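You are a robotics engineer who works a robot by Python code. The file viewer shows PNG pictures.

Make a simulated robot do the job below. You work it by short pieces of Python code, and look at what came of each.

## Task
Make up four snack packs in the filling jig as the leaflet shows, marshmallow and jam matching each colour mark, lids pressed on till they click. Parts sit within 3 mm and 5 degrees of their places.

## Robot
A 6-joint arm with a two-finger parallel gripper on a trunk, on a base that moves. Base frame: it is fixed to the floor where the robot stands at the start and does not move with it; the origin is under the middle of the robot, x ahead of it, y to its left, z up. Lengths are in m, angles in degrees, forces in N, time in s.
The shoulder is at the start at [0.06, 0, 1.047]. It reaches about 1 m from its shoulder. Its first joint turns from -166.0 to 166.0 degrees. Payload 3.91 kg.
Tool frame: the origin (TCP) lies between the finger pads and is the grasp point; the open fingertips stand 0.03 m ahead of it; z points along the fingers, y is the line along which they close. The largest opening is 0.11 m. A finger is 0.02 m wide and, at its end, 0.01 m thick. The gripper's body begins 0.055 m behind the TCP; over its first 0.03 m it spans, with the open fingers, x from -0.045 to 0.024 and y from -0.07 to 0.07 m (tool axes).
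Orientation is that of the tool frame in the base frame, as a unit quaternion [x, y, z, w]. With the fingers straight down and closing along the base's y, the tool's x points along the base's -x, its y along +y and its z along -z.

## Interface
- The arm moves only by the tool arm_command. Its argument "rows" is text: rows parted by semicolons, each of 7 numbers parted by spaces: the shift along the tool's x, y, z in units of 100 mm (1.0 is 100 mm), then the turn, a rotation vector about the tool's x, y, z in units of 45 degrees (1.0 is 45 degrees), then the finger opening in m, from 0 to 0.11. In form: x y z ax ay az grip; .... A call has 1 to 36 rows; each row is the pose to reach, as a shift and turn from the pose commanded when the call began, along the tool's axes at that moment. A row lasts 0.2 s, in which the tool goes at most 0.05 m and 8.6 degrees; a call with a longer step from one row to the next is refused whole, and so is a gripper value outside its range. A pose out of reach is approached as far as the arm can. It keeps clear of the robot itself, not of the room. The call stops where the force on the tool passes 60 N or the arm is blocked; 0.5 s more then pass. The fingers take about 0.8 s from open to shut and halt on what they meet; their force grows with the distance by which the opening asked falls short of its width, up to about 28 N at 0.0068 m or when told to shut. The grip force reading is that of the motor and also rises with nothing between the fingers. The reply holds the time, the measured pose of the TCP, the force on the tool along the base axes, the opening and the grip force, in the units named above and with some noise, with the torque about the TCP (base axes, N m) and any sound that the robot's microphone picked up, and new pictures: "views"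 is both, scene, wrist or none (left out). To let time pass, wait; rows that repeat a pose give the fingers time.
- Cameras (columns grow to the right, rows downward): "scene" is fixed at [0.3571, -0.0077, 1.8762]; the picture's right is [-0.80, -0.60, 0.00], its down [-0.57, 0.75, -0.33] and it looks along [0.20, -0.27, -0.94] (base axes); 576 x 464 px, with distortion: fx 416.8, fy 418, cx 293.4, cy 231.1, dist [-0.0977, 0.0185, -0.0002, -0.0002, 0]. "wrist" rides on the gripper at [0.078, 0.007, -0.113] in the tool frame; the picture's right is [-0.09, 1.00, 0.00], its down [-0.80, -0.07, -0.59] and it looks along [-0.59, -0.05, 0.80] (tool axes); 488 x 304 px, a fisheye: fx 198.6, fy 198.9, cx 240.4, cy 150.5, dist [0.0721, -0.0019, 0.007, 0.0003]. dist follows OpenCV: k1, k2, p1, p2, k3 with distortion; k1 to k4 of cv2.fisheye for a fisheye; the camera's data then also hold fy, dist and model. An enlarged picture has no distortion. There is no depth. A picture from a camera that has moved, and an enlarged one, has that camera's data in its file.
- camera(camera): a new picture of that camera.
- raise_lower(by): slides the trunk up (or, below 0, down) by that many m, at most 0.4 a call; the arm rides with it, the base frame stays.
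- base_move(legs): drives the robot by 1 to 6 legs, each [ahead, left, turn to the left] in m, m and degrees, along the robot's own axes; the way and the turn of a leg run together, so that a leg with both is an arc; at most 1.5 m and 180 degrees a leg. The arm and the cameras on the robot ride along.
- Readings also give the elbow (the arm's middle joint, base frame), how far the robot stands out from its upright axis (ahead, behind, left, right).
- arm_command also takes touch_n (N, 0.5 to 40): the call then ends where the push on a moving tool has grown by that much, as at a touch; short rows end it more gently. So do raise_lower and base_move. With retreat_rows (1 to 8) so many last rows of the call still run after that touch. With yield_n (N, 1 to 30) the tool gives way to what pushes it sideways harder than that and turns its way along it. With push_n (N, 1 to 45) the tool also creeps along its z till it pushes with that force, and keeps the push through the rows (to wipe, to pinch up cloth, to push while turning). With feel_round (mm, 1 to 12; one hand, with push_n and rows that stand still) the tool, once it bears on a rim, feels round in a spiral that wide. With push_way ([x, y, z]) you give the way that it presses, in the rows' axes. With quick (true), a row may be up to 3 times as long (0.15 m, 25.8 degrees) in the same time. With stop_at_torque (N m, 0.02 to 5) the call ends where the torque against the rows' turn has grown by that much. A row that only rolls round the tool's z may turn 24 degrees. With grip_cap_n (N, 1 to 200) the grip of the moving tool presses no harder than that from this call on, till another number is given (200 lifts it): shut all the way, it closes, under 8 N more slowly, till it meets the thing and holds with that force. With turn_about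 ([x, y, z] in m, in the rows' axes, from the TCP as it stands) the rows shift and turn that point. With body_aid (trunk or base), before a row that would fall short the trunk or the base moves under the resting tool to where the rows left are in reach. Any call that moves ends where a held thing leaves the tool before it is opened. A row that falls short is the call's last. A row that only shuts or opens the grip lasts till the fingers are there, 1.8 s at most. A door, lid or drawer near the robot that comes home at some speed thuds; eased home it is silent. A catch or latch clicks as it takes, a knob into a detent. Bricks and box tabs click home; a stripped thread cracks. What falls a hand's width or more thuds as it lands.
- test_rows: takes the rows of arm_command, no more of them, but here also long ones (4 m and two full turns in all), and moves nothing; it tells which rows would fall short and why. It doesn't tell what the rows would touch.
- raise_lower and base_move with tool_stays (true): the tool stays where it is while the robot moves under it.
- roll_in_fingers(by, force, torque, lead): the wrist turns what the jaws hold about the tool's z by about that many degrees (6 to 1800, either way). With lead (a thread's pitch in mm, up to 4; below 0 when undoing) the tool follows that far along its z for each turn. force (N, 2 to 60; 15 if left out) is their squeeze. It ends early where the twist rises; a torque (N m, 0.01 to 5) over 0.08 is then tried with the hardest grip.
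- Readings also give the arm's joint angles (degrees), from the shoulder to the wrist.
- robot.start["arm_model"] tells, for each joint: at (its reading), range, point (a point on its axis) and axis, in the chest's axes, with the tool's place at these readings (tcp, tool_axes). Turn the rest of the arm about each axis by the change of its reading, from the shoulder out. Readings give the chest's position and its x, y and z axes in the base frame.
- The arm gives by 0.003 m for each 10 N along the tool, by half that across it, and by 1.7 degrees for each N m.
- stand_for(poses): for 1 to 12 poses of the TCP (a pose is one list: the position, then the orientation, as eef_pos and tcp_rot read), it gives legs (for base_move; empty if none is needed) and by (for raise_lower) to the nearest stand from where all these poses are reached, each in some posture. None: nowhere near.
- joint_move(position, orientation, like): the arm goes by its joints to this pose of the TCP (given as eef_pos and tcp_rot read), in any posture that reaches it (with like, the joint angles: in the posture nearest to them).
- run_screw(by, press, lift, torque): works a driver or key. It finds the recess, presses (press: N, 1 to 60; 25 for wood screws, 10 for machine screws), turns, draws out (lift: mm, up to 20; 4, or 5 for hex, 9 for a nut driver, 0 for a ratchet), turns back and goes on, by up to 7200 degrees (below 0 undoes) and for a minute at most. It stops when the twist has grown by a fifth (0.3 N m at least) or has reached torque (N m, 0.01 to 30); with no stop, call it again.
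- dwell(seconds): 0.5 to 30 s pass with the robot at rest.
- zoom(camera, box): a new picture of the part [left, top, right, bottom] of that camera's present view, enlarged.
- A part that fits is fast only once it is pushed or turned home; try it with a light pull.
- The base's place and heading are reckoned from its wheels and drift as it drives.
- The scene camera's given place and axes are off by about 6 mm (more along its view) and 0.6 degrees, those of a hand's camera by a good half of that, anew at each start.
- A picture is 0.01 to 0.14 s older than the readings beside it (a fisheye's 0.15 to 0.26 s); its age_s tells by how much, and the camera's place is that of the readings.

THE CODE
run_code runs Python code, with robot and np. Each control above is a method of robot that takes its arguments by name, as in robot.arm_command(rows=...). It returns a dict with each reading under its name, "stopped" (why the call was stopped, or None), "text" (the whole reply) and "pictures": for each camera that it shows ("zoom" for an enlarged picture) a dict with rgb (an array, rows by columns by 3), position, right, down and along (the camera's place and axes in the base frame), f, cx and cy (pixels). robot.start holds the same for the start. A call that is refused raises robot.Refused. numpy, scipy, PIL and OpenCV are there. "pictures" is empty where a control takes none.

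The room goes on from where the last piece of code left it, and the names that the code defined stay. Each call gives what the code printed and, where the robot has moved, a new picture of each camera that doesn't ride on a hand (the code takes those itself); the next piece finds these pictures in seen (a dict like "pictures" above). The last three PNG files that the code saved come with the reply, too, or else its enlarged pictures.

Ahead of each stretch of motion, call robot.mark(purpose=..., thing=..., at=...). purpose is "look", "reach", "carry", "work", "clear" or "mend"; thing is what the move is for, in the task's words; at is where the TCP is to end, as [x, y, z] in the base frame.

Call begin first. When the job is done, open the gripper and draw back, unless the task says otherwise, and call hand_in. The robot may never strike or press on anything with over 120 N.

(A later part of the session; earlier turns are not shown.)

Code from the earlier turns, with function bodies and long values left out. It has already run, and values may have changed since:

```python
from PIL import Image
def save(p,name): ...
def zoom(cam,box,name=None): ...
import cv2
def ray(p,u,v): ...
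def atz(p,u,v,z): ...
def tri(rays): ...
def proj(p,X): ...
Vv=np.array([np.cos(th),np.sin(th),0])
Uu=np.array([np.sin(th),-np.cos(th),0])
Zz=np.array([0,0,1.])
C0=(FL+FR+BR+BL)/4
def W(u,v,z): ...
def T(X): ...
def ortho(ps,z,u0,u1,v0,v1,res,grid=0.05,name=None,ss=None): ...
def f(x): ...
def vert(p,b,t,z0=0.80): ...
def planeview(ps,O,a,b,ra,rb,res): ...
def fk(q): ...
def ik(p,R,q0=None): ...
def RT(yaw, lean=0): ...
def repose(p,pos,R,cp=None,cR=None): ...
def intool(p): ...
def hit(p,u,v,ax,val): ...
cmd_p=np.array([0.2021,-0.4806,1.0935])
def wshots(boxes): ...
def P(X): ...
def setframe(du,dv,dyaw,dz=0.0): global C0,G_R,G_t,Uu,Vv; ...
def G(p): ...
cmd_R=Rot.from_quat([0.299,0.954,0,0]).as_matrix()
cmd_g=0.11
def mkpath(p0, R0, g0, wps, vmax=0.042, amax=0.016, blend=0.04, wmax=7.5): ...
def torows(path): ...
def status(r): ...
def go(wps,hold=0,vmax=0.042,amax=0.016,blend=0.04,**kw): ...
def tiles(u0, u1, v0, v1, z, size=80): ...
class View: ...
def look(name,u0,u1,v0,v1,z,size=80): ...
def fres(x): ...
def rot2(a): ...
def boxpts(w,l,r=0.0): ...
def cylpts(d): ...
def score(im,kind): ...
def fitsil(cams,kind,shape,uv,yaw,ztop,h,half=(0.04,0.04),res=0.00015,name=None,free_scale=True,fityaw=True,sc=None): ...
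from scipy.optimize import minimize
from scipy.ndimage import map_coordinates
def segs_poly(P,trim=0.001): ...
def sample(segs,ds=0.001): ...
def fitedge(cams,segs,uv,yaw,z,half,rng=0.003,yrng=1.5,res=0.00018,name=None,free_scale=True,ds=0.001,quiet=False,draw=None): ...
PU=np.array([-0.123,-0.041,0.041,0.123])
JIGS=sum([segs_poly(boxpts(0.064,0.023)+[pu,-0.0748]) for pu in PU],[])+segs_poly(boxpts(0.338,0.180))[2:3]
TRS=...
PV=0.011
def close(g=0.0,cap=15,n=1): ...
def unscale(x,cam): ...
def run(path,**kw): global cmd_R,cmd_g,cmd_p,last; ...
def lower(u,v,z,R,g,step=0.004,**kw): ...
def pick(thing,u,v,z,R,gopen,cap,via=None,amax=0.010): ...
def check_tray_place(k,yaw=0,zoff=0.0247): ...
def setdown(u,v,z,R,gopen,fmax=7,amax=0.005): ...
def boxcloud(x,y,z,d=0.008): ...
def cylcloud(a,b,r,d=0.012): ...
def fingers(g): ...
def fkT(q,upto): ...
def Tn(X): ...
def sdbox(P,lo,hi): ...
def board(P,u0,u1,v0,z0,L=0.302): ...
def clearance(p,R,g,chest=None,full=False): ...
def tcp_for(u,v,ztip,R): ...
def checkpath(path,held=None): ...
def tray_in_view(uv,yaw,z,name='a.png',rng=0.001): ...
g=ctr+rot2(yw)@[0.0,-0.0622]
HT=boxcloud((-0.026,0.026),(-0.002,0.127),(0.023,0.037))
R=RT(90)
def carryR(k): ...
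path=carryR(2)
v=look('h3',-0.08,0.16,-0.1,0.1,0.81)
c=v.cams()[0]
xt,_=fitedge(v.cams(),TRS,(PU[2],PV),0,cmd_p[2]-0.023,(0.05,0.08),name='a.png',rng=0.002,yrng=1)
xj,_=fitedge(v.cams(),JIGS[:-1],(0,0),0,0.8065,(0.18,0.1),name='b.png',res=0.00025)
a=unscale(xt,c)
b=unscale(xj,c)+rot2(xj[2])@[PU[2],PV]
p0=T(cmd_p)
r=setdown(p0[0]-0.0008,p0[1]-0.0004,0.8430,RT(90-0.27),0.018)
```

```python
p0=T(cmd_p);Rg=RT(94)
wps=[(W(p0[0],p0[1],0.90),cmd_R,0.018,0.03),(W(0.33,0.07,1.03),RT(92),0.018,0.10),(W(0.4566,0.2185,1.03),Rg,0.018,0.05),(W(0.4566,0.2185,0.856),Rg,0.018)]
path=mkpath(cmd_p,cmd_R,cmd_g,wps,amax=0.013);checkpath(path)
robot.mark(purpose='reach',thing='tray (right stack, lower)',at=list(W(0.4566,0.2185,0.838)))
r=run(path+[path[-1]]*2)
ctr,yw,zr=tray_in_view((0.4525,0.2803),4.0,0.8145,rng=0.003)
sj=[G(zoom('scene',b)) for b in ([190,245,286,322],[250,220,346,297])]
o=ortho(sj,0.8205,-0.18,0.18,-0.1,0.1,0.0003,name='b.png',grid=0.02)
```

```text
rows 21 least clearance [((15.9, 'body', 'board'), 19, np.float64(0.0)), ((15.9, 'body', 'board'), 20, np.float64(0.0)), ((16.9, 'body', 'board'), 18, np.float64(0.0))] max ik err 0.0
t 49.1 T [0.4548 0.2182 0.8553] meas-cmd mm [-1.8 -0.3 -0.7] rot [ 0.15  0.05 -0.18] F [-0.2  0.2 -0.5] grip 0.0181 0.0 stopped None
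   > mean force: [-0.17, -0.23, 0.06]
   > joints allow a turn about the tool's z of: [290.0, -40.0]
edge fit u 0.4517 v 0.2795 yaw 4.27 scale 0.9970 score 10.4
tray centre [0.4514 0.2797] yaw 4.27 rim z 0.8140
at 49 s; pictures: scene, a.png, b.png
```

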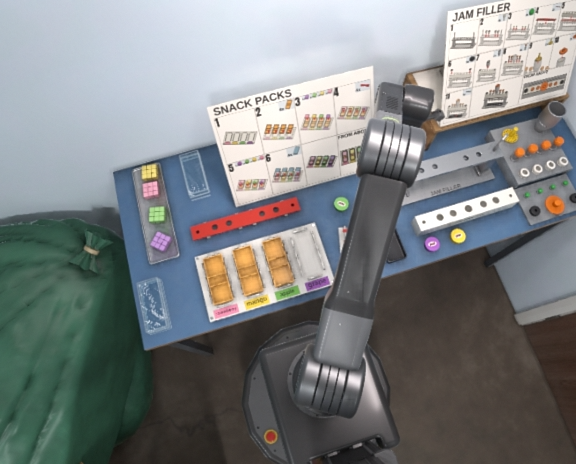

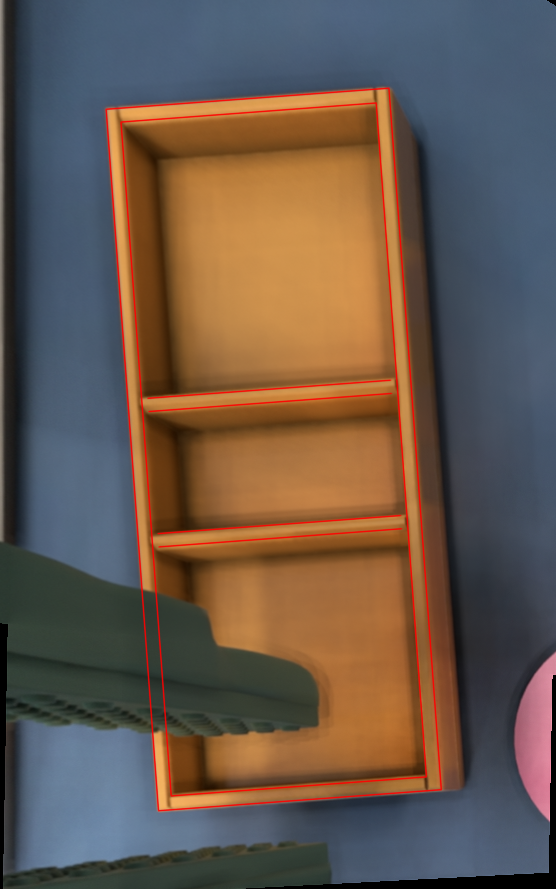

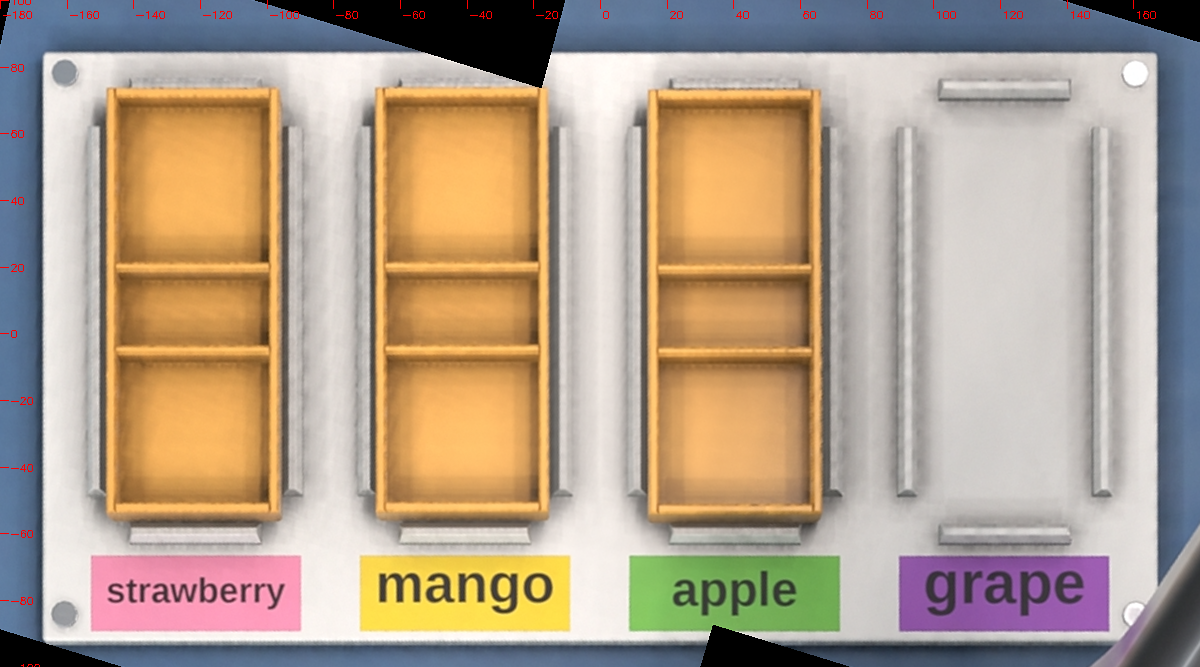

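```python
setframe(-0.005,0.001,1.3,0.0025)
vJ=look('pinkjam',0.48,0.58,0.18,0.28,0.815)
o=ortho(vJ.cams(),0.815,0.46,0.60,0.15,0.29,0.0002,name='c.png',grid=0.01)
g=ctr+rot2(yw)@[0.0,-0.0622];Rg=RT(90+yw)
print(g,clearance(W(g[0],g[1],zr+0.0245),Rg,0.02))
r=pick('tray (right stack, lower)',g[0],g[1],zr+0.0245,Rg,0.018,22,amax=0.006)
assert 0.001<r['grip_width']<0.003
path=carryR(3)
robot.mark(purpose='carry',thing='tray to the grape pocket',at=list(W(PU[3],PV-0.0622,0.845)))
r=run(path)
v=look('h4',0.0,0.2,-0.1,0.1,0.81);c=v.cams()[0]
xt,_=fitedge(v.cams(),TRS,(PU[3],PV),0,cmd_p[2]-0.0235,(0.05,0.08),name='a.png',rng=0.002,yrng=1)
JIG4=JIGS[8:16]+[((0.169,-0.09),(0.169,0.09)),((0.1,-0.09),(0.169,-0.09)),((0.15,0.09),(0.169,0.09))]
xj,_=fitedge(v.cams(),JIG4,(0,0),0,0.8065,(0.18,0.1),name='b.png',res=0.00025)
a=unscale(xt,c);b=unscale(xj,c)+rot2(xj[2])@[PU[3],PV];print('tray',a,'pocket',b,'shift mm',(b-a)*1000,'dyaw',xj[2]-xt[2],T(c['position']))
```

```text
[0.4561 0.2176] ([(13.8, 'cam', 'board2'), (15.2, 'body', 'board'), (16.3, 'body', 'filler')], array([  31.,   66.,    0.,   54.,    0.,   60., -126.]), np.float64(0.0))
t 51.2 T [0.4549 0.2182 0.8375] meas-cmd mm [-1.2  0.5 -1. ] rot [-0.21  0.36 -0.03] F [-0.5 -1.  -0.1] grip 0.0018 28.4 stopped None
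   > joints allow a turn about the tool's z of: [290.0, -40.0]
rows 23 least clearance [((15.2, 'body', 'board'), 0, np.float64(0.0)), ((15.2, 'body', 'board'), 1, np.float64(0.0)), ((15.3, 'held', 'board'), 7, np.float64(0.0))] max ik err 0.0
t 56.9 T [ 0.1203 -0.0503  0.857 ] meas-cmd mm [-2.1  0.9 -1. ] rot [-0.01 -0.26 -0.23] F [-0.7 -1.1 -0.2] grip 0.0018 28.1 stopped None
   > mean force: [-0.03, 0.02, -0.17]
   > joints allow a turn about the tool's z of: [260.0, -80.0]
edge fit u 0.1245 v 0.0088 yaw -0.10 scale 0.9994 score 8.5
edge fit u 0.0016 v -0.0012 yaw -0.05 scale 0.9932 score 11.1
tray [0.1245 0.0089] pocket [0.1232 0.01  ] shift mm [-1.2375  1.1307] dyaw 0.04286754516455121 [ 0.2019 -0.0553  0.972 ]
at 57 s; pictures: scene, c.png, a.png, b.png
```

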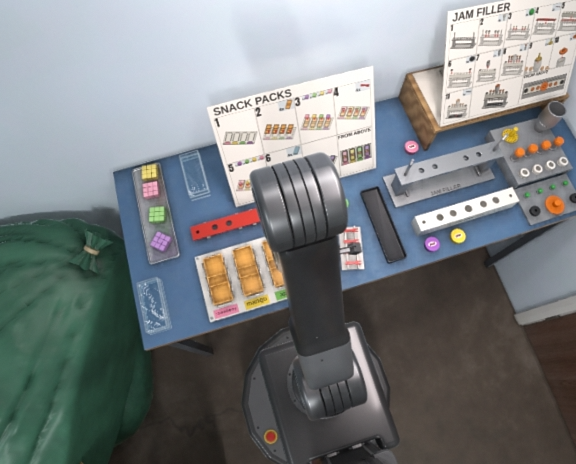

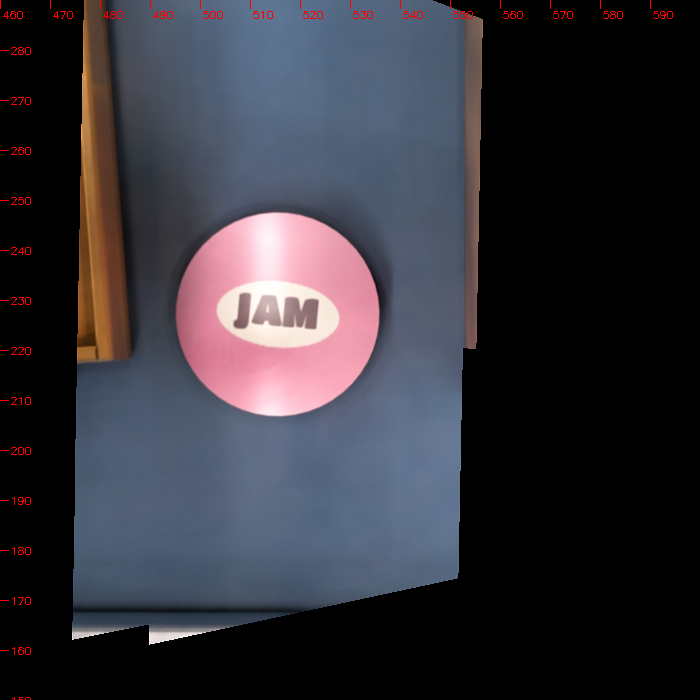

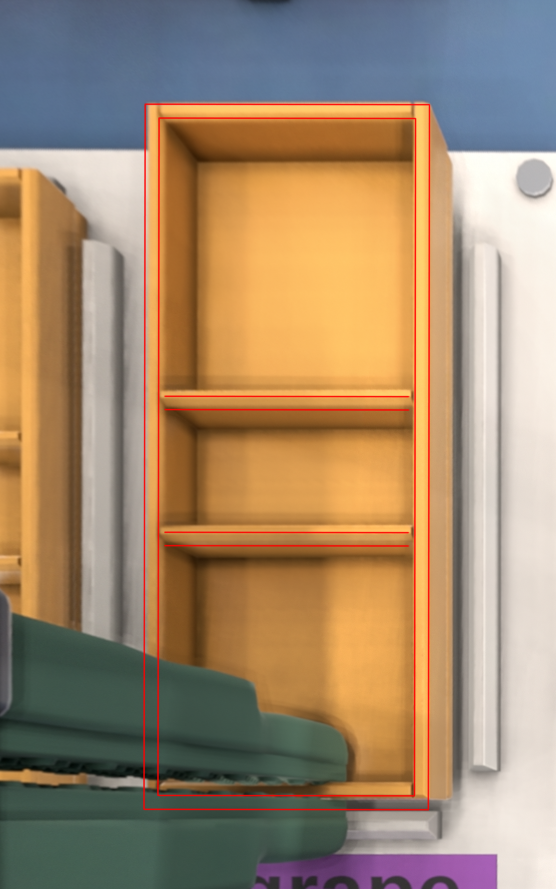

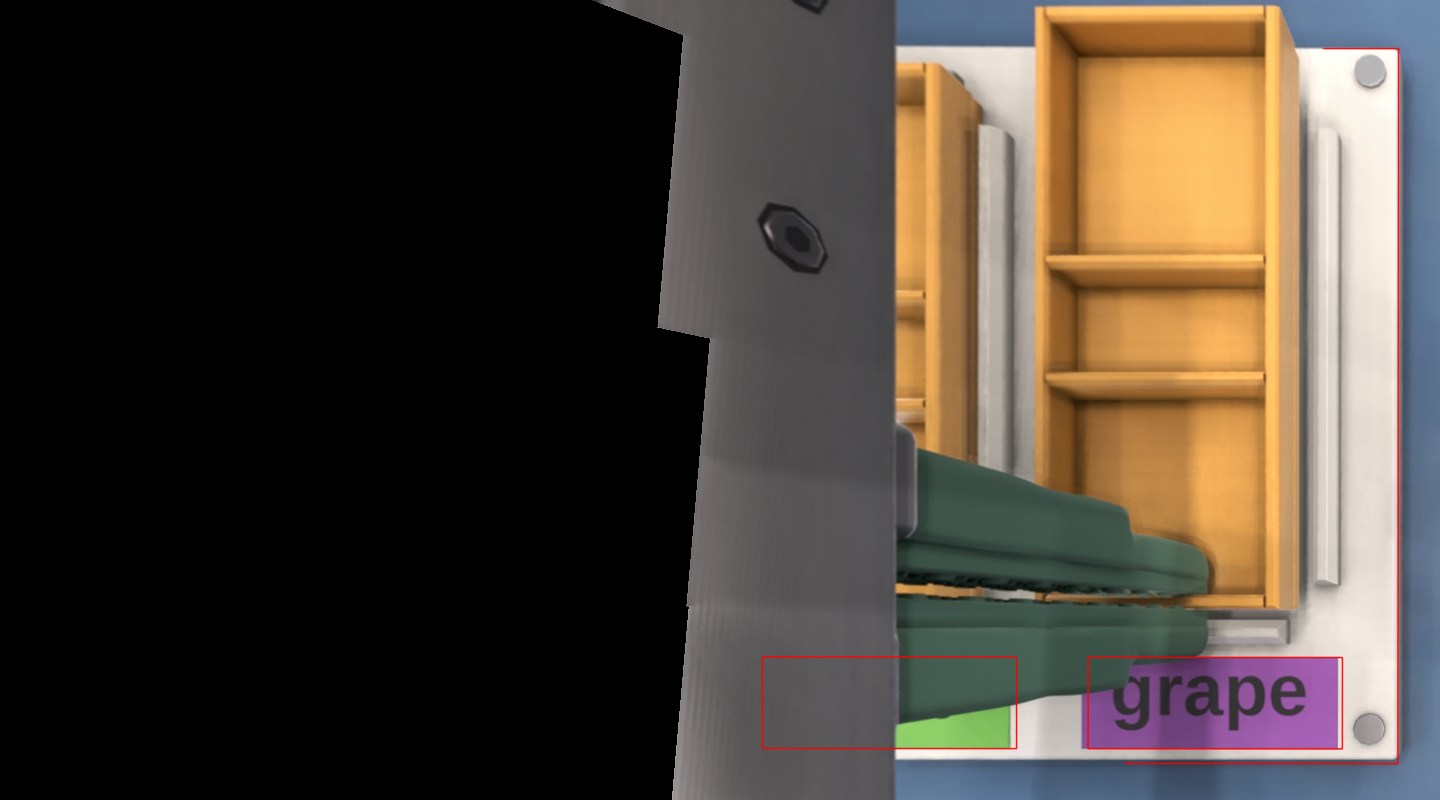

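```python
p0=T(cmd_p)
r=setdown(p0[0]-0.0010,p0[1]-0.0006,0.8445,RT(90),0.018)
v=look('d',0.05,0.30,-0.1,0.14,0.81)
o=ortho(v.cams(),0.8205,0.05,0.30,-0.1,0.15,0.00022,name='a.png',grid=0.01)
```

```text
t 58.2 T [ 0.1206 -0.0511  0.8458] meas-cmd mm [-0.8  0.7  1.3] rot [ 0.11  0.2  -0.13] F [ 0.2 -1.   6.4] grip 0.0018 28.3 stopped None
   > joints allow a turn about the tool's z of: [260.0, -80.0]
t 59.5 T [ 0.12   -0.0504  0.8449] meas-cmd mm [-1.4  1.4  0.4] rot [ 0.11  0.2  -0.13] F [ 0.1 -0.  -0.5] grip 0.0178 0.1 stopped None
   > mean force: [-0.8, 0.64, 0.54]
   > joints allow a turn about the tool's z of: [260.0, -80.0]
at 60 s; pictures: scene, a.png
```

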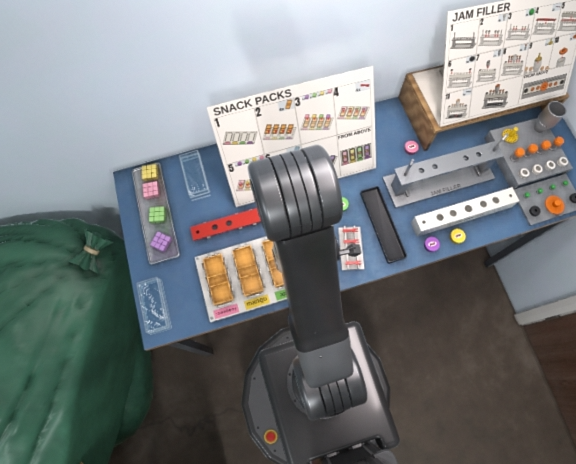

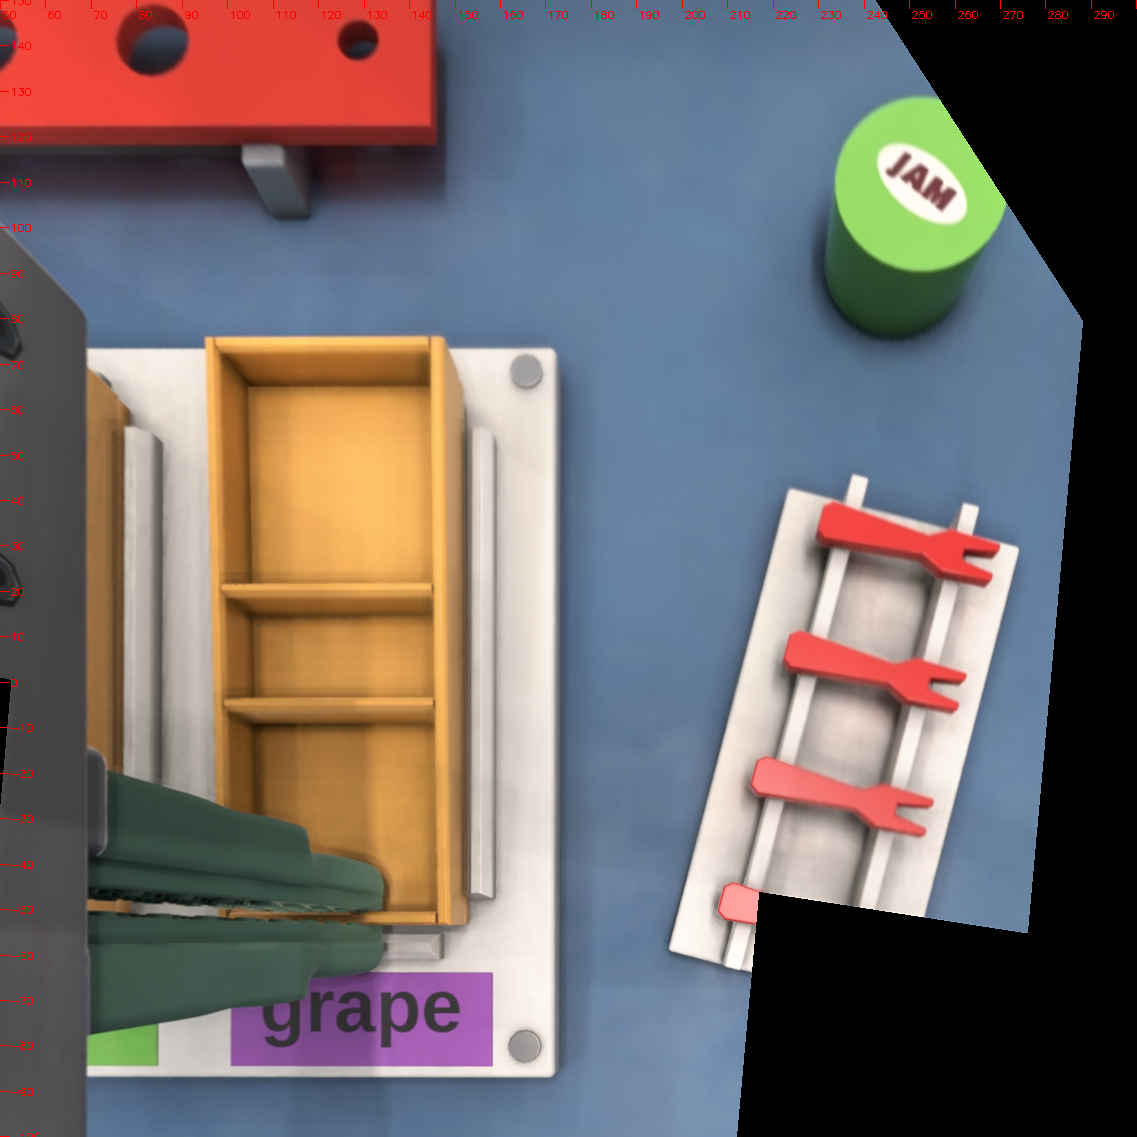

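```python
last=robot.dwell(seconds=0.5)
v=look('d',0.05,0.30,-0.1,0.14,0.81)
o=ortho(v.cams(),0.8205,0.07,0.19,-0.09,0.09,0.00016,name='a.png',grid=0.01)
z=zoom('wrist',[245,40,295,100],'b.png')
```

```text
at 60 s; pictures: scene, a.png, b.png
```

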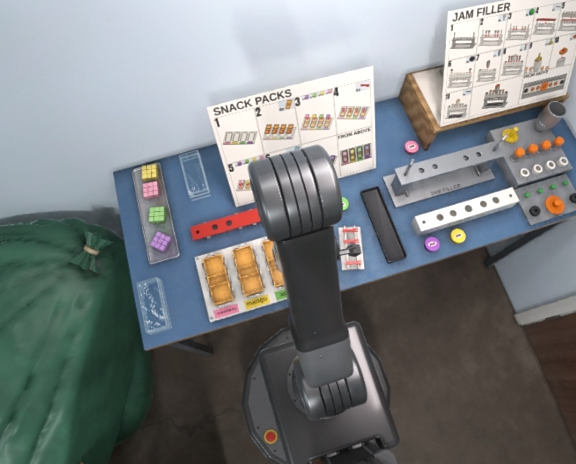

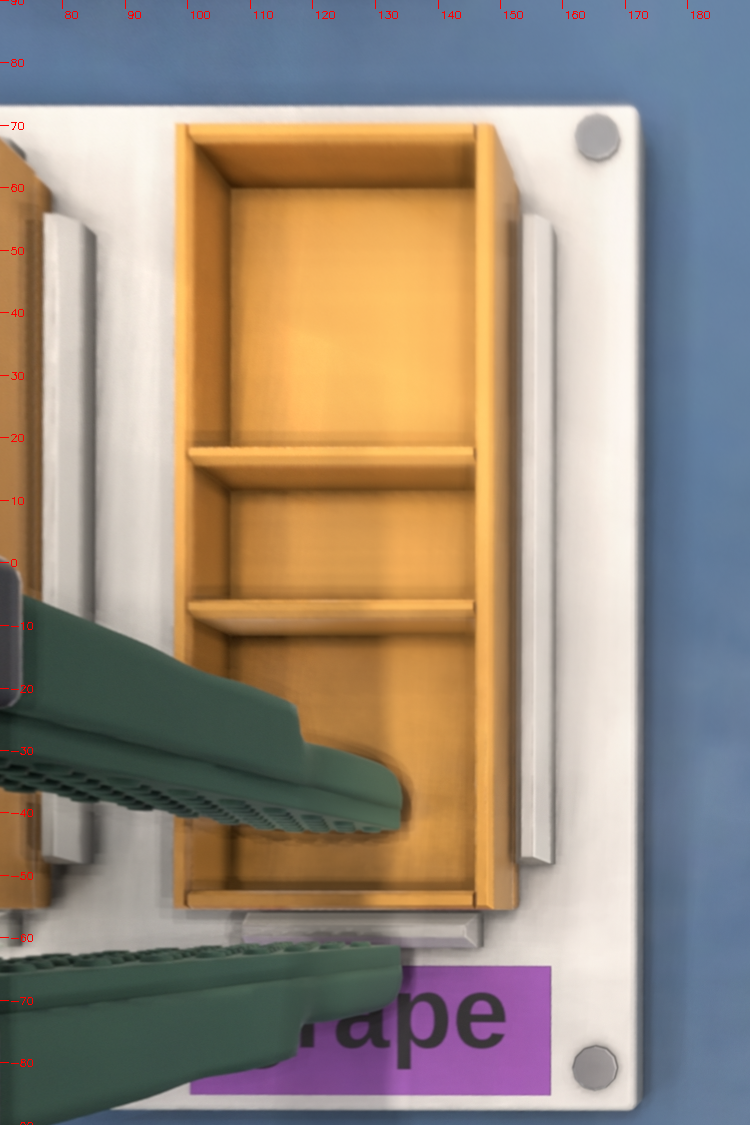

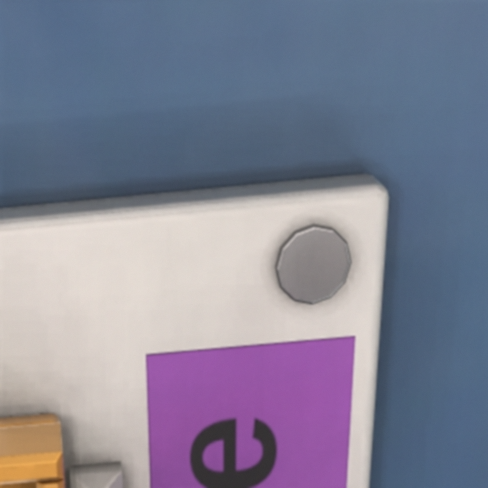

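```python
SM=[G(zoom('scene',b)) for b in ([125,155,185,203],[130,195,190,243],[130,222,190,270])]
o=ortho(SM,0.82,-0.31,-0.18,0.09,0.42,0.0003,name='a.png',grid=0.01)
zs=[zoom('scene',[137,160,167,202]) for i in range(5)]
Image.fromarray(cv2.resize(np.mean([p['rgb'] for p in zs],0).astype(np.uint8),None,fx=2,fy=2,interpolation=cv2.INTER_CUBIC)).save('b.png');zm=G(zs[0])
```

```text
at 60 s; pictures: a.png, b.png
```

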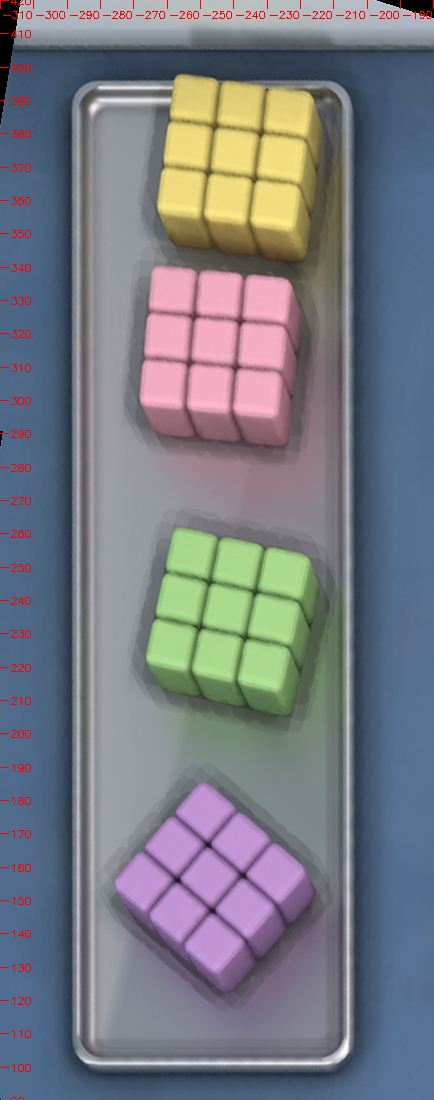

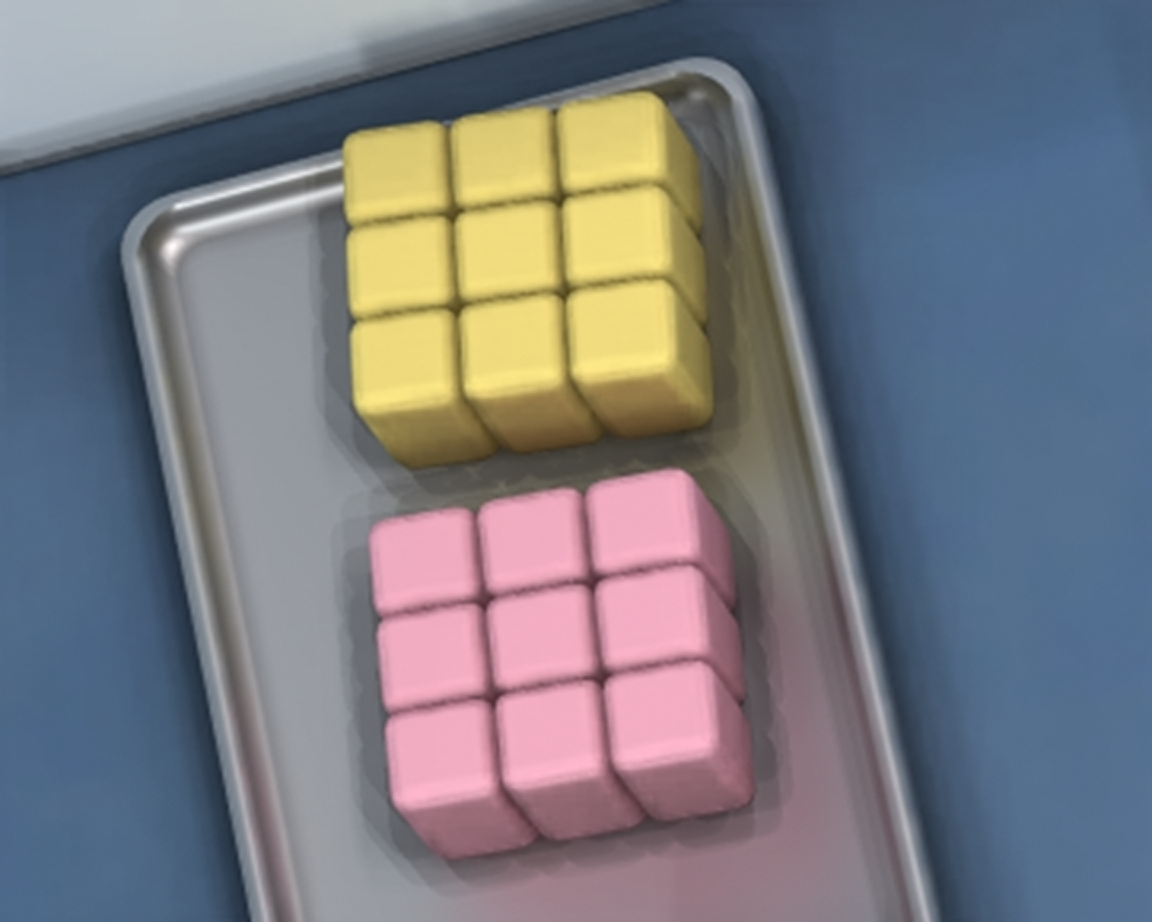

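```python
MM={'purple':(-0.2467,0.157,48.0,3),'green':(-0.2413,0.2376,-12.0,2),'pink':(-0.2452,0.318,-4.5,0),'yellow':(-0.239,0.3744,-7.0,1)}
u,v_,yw,k=MM['purple'];p0=T(cmd_p)
wps=[(W(p0[0],p0[1],0.90),cmd_R,0.018,0.03),(W(u,v_,0.905),RT(yw),0.06,0.035),(W(u,v_,0.868),RT(yw),0.06)]
path=mkpath(cmd_p,cmd_R,cmd_g,wps,amax=0.013);checkpath(path)
robot.mark(purpose='reach',thing='purple marshmallow',at=list(W(u,v_,0.844)))
r=run(path+[path[-1]]*2)
vm=look('mp',u-0.04,u+0.04,v_-0.04,v_+0.13,0.82)
ims=[ortho(c,0.82,u-0.04,u+0.04,v_-0.04,v_+0.04,0.00013,grid=0.01) for c in (vm.cams(),SM)]
Image.fromarray(np.hstack(ims)).save('a.png');print(T(vm.cams()[0]['position']))
w=robot.camera(camera='wrist')['pictures']['wrist'];save(w,'b.png')
sj=[G(zoom('scene',b)) for b in ([190,245,286,322],[250,220,346,297],[230,240,326,317])]
o=ortho(sj,0.8205,-0.18,0.18,-0.1,0.1,0.0003,name='c.png',grid=0.02)
```

```text
rows 15 least clearance [((131.9, 'fing', 'board'), 8, np.float64(0.0)), ((136.0, 'fing', 'board'), 7, np.float64(0.0)), ((137.1, 'fing', 'board'), 9, np.float64(0.0))] max ik err 0.0
t 64.3 T [-0.2485  0.1577  0.8659] meas-cmd mm [-1.8  0.7 -2.1] rot [ 0.08 -0.09 -0.2 ] F [-0.   0.2  0.2] grip 0.0597 0.0 stopped None
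   > mean force: [0.09, 0.18, 0.03]
   > joints allow a turn about the tool's z of: [180.0, -160.0]
[-0.1904  0.1008  0.982 ]
at 64 s; pictures: scene, a.png, b.png, c.png
```

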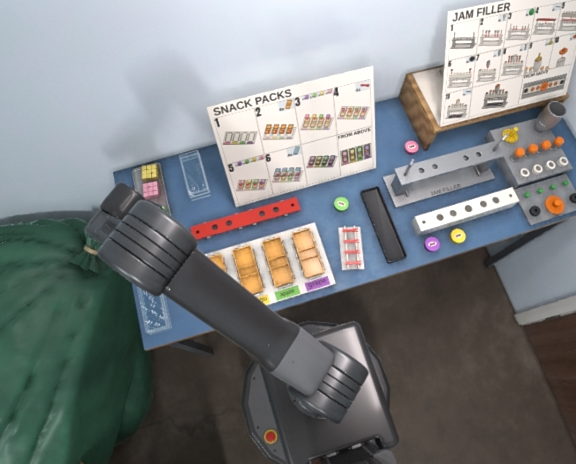

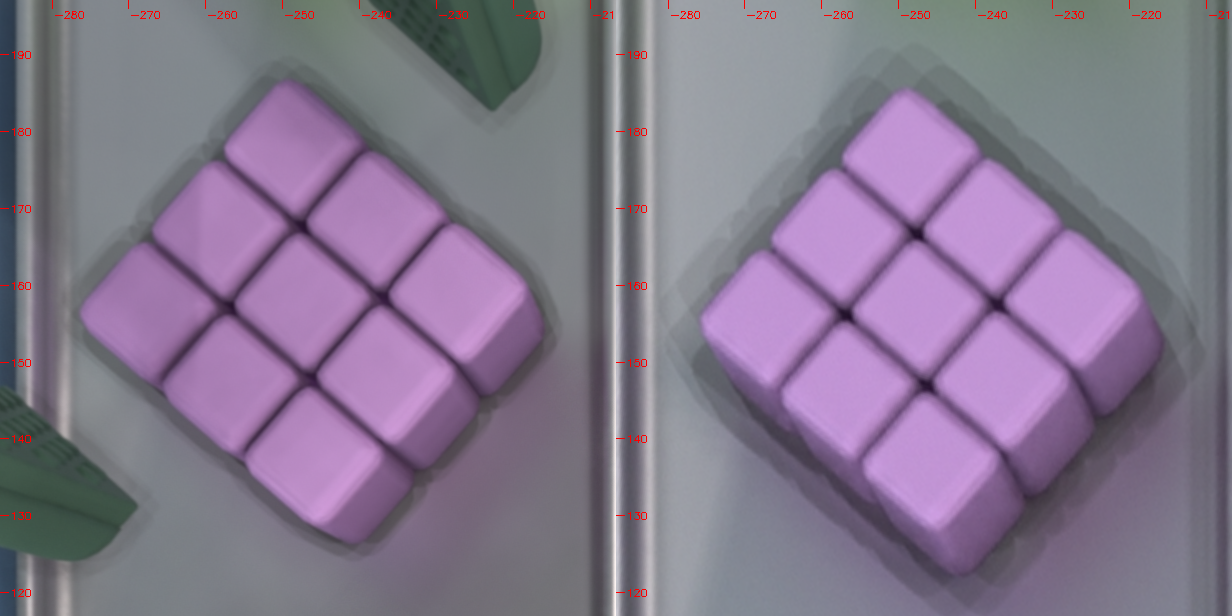

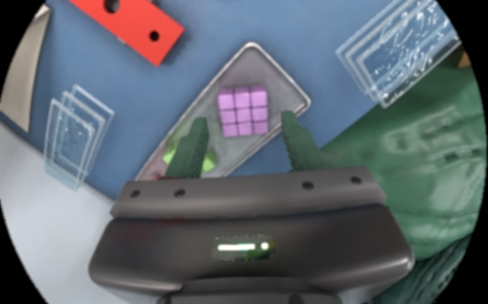

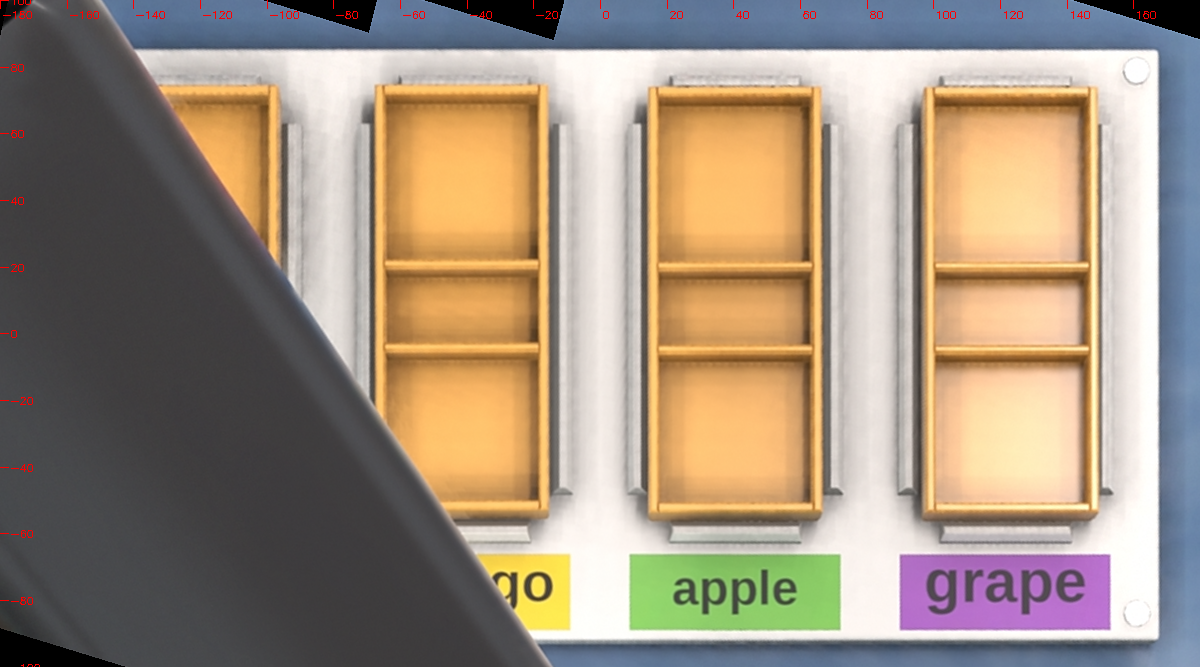

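```python
def fitgroove(cams,uv,yaw,z,rng=0.004,yrng=3,name=None,res=0.00013,half=0.04,pitch=0.01405):
    u0,u1,v0,v1=uv[0]-half,uv[0]+half,uv[1]-half,uv[1]+half
    im=ortho(cams,z,u0,u1,v0,v1,res,grid=None);f=im.astype(np.float32).mean(2)
    D=cv2.GaussianBlur(f,(0,0),0.0016/res)-cv2.GaussianBlur(f,(0,0),0.0004/res)
    h=pitch/2;segs=[((s*h,-0.017),(s*h,0.017)) for s in (-1,1)]+[((-0.017,s*h),(0.017,s*h)) for s in (-1,1)]
    P,_=sample(segs,0.0005)
    def sc(x):
        Q=(P*x[3])@rot2(x[2]).T+x[:2]
        return map_coordinates(D,[(v1-Q[:,1])/res,(Q[:,0]-u0)/res],order=1).mean()
    b=max((sc(np.array([uv[0]+a,uv[1]+b,yaw+c,1])),uv[0]+a,uv[1]+b,yaw+c) for a in np.arange(-rng,rng+1e-6,.0005) for b in np.arange(-rng,rng+1e-6,.0005) for c in np.arange(-yrng,yrng+.1,1))
    x=np.array([*b[1:],1.]);S=np.array([.0003,.0003,.5,.01])
    o=minimize(lambda y:-sc(x+y*S),np.zeros(4),method='Nelder-Mead',options=dict(initial_simplex=np.vstack([np.zeros(4),np.eye(4)]),xatol=.01,fatol=1e-4));x=x+o.x*S
    for a,b in segs+segs_poly(boxpts(0.042,0.042)):
        A=(np.array([a,b])*x[3])@rot2(x[2]).T+x[:2];A=np.round(np.c_[(A[:,0]-u0)/res,(v1-A[:,1])/res]*16).astype(int)
        cv2.line(im,tuple(map(int,A[0])),tuple(map(int,A[1])),(255,0,0),1,cv2.LINE_AA,4)
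    cz=T(cams[0]['position'])[2]
    print('groove fit u %.4f v %.4f yaw %.2f scale %.4f'%tuple(x),'z by scale %.4f'%(cz-(cz-z)/x[3]),'score %.1f'%-o.fun)
    if name: Image.fromarray(im).save(name)
    return x,im
x,_=fitgroove(vm.cams(),(u,v_),48,0.82)
for n,(a,b,c,k) in MM.items(): fitgroove(SM,(a,b),c,0.82)
sj_all=sj
TRP={}
for k in (1,2,3):
    xx,_=fitedge(sj,TRS,(PU[k],PV),0,0.8205,(0.04,0.08),rng=0.001,yrng=0.5,free_scale=False);TRP[k]=xx
R=RT(x[2])
r=pick('purple marshmallow',x[0],x[1],0.8445,R,0.056,8,amax=0.007)
assert 0.036<r['grip_width']<0.045
def carryM(colour,k,lean=0,zh=0.868,zc=0.895):
    p0=T(cmd_p);R=RT(0,lean);tip=T(cmd_p+cmd_R[:,2]*0.0265)
    tgt=W(PU[k]-0.0006,PV+0.036,zh-0.0265)-R[:,2]*0.0265
    wps=[(W(p0[0],p0[1],zc),cmd_R,0,0.03)]
    if p0[1]>0.2 and k>=2: wps.append((W(-0.11,0.12,zc+0.005),RT(0,lean),0,0.1))
    wps+=[(tgt+Zz*(zc-zh),R,0,0.03),(tgt,R,0)]
    path=mkpath(cmd_p,cmd_R,0,wps,vmax=0.04,amax=0.012);checkpath(path)
    robot.mark(purpose='carry',thing=colour+' marshmallow to its tray',at=list(tgt-Zz*0.015))
    return run(path+[path[-1]]*2)
r=carryM('purple',3)
v=look('hm',PU[3]-0.05,PU[3]+0.05,-0.09,0.09,0.82);c=v.cams()[0]
xm,_=fitgroove(v.cams(),T(cmd_p)[:2],0,cmd_p[2]-0.0245,name='a.png')
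TRN=segs_poly(boxpts(0.0512,0.127))[:1]+segs_poly(boxpts(0.0462,0.122))[:1]+[((s*w,-0.06),(s*w,0.012)) for s in (-1,1) for w in (0.0256,0.0231)]+[((-0.022,y),(0.022,y)) for y in (0.0109,0.0085,-0.0136,-0.016)]
xt,_=fitedge(v.cams(),TRN,(PU[3],PV),0,0.8205,(0.05,0.08),name='b.png',rng=0.002,yrng=0.5,draw=TRS)
```

```text
groove fit u -0.2474 v 0.1579 yaw 48.65 scale 1.0098 z by scale 0.8216 score 38.9
groove fit u -0.2473 v 0.1571 yaw 48.73 scale 0.9959 z by scale 0.8157 score 36.7
groove fit u -0.2420 v 0.2375 yaw -12.47 scale 0.9954 z by scale 0.8151 score 34.9
groove fit u -0.2458 v 0.3178 yaw -5.69 scale 0.9958 z by scale 0.8155 score 37.6
groove fit u -0.2398 v 0.3746 yaw -7.88 scale 0.9928 z by scale 0.8124 score 35.4
edge fit u -0.0414 v 0.0107 yaw 0.21 scale 1.0000 score 11.0
edge fit u 0.0403 v 0.0101 yaw -0.14 scale 1.0000 score 11.3
edge fit u 0.1238 v 0.0108 yaw 0.15 scale 1.0000 score 11.3
t 67.1 T [-0.2484  0.1577  0.8447] meas-cmd mm [-1.  -0.2  0.2] rot [-0.16  0.01 -0.28] F [0.8 1.1 0.6] grip 0.0417 7.1 stopped None
   > joints allow a turn about the tool's z of: [180.0, -160.0]
rows 15 least clearance [((100.2, 'body', 'board'), 6, np.float64(0.0)), ((105.3, 'body', 'board'), 7, np.float64(0.0)), ((112.5, 'body', 'board'), 5, np.float64(0.0))] max ik err 0.0
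t 71.2 T [0.1209 0.0462 0.8686] meas-cmd mm [-1.5 -0.8  0.6] rot [-0.11 -0.03  0.26] F [ 0.  -0.2  0.2] grip 0.0417 7.5 stopped None
   > mean force: [-0.03, -0.25, -0.49]
   > joints allow a turn about the tool's z of: [170.0, -170.0]
groove fit u 0.1224 v 0.0480 yaw 0.00 scale 1.0178 z by scale 0.8459 score 27.9
edge fit u 0.1219 v 0.0134 yaw -0.36 scale 1.0095 score 10.5
at 71 s; pictures: scene, a.png, b.png
```

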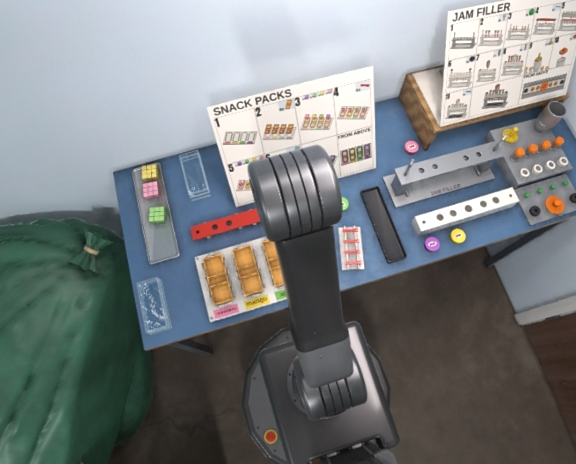

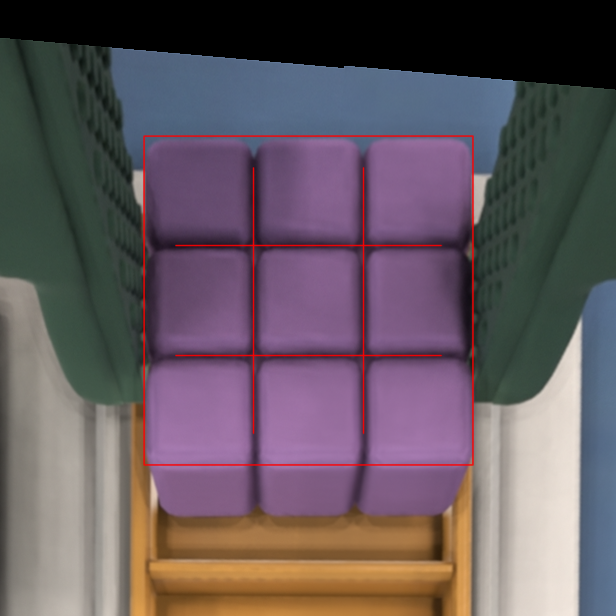

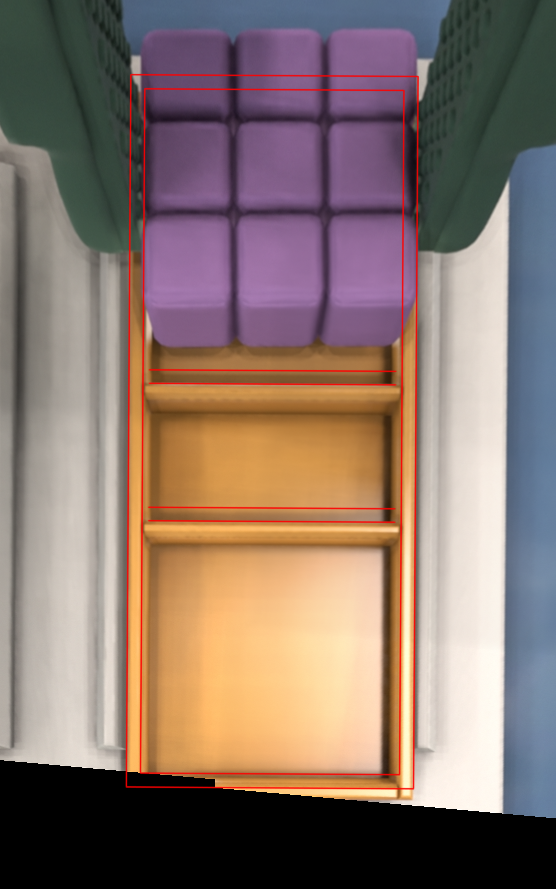

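```python
p0=T(cmd_p)
r=setdown(p0[0]-0.0003,p0[1],0.8525,RT(-0.3),0.054,fmax=6)
def toM(colour,lean=0,dv=0.0,zc=0.895):
    u,v_,yw,k=MM[colour];p0=T(cmd_p);R=RT(yw,lean)
    tgt=W(u,v_+dv,0.868-0.0265)-R[:,2]*0.0265
    wps=[(W(p0[0],p0[1],zc),cmd_R,0.056,0.025)]
    if p0[0]>-0.05: wps.append((W(-0.11,0.12,zc+0.005),RT(yw/2,lean/2),0.056,0.1))
    wps+=[(tgt+Zz*(zc-0.868),R,0.056,0.03),(tgt,R,0.056)]
    path=mkpath(cmd_p,cmd_R,cmd_g,wps,amax=0.013);checkpath(path)
    robot.mark(purpose='reach',thing=colour+' marshmallow',at=list(tgt-Zz*0.0235))
    r=run(path+[path[-1]]*2)
    vm=look('mp',u-0.04,u+0.04,v_-0.04,v_+0.04,0.82)
    x,_=fitgroove(vm.cams(),(u,v_),yw,0.821,name='a.png');return x
MM.update({'green':(-0.242,0.2382,-12.5,2),'pink':(-0.2458,0.3185,-5.7,0),'yellow':(-0.2398,0.3753,-7.9,1)})
def scene_jig(name='c.png',z=0.8205):
    sj=[G(zoom('scene',b)) for b in ([190,245,286,322],[250,220,346,297],[230,240,326,317],[195,225,291,302])]
    ortho(sj,z,-0.18,0.18,-0.1,0.1,0.0003,name=name,grid=0.02);return sj
if r['grip_width']>0.05:
    x=toM('green');sj=scene_jig(z=0.829)
```

```text
t 72.3 T [0.1206 0.0468 0.852 ] meas-cmd mm [-1.5 -0.2 -0.5] rot [-0.22 -0.07  0.09] F [ 0.9 -0.6  1. ] grip 0.0417 8.0 stopped None
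   > joints allow a turn about the tool's z of: [170.0, -170.0]
t 72.8 T [0.1206 0.0474 0.8515] meas-cmd mm [-1.5  0.4 -1. ] rot [-0.33 -0.1   0.09] F [-0.2 -0.5 -0.1] grip 0.054 0.0 stopped None
   > mean force: [-0.32, 0.11, 1.03]
   > joints allow a turn about the tool's z of: [170.0, -170.0]
rows 15 least clearance [((98.6, 'fing', 'board'), 7, np.float64(0.0)), ((98.7, 'fing', 'board'), 8, np.float64(0.0)), ((102.2, 'body', 'board'), 9, np.float64(0.0))] max ik err 0.0
t 77.0 T [-0.2441  0.2399  0.8676] meas-cmd mm [-2.1  1.7 -0.4] rot [ 0.02 -0.11 -0.09] F [ 1.2 -0.6  0. ] grip 0.0557 0.0 stopped None
   > mean force: [0.06, 0.04, -0.2]
   > joints allow a turn about the tool's z of: [120.0, -220.0]
groove fit u -0.2397 v 0.2375 yaw -12.42 scale 1.0047 z by scale 0.8217 score 35.5
at 77 s; pictures: scene, a.png, c.png
```

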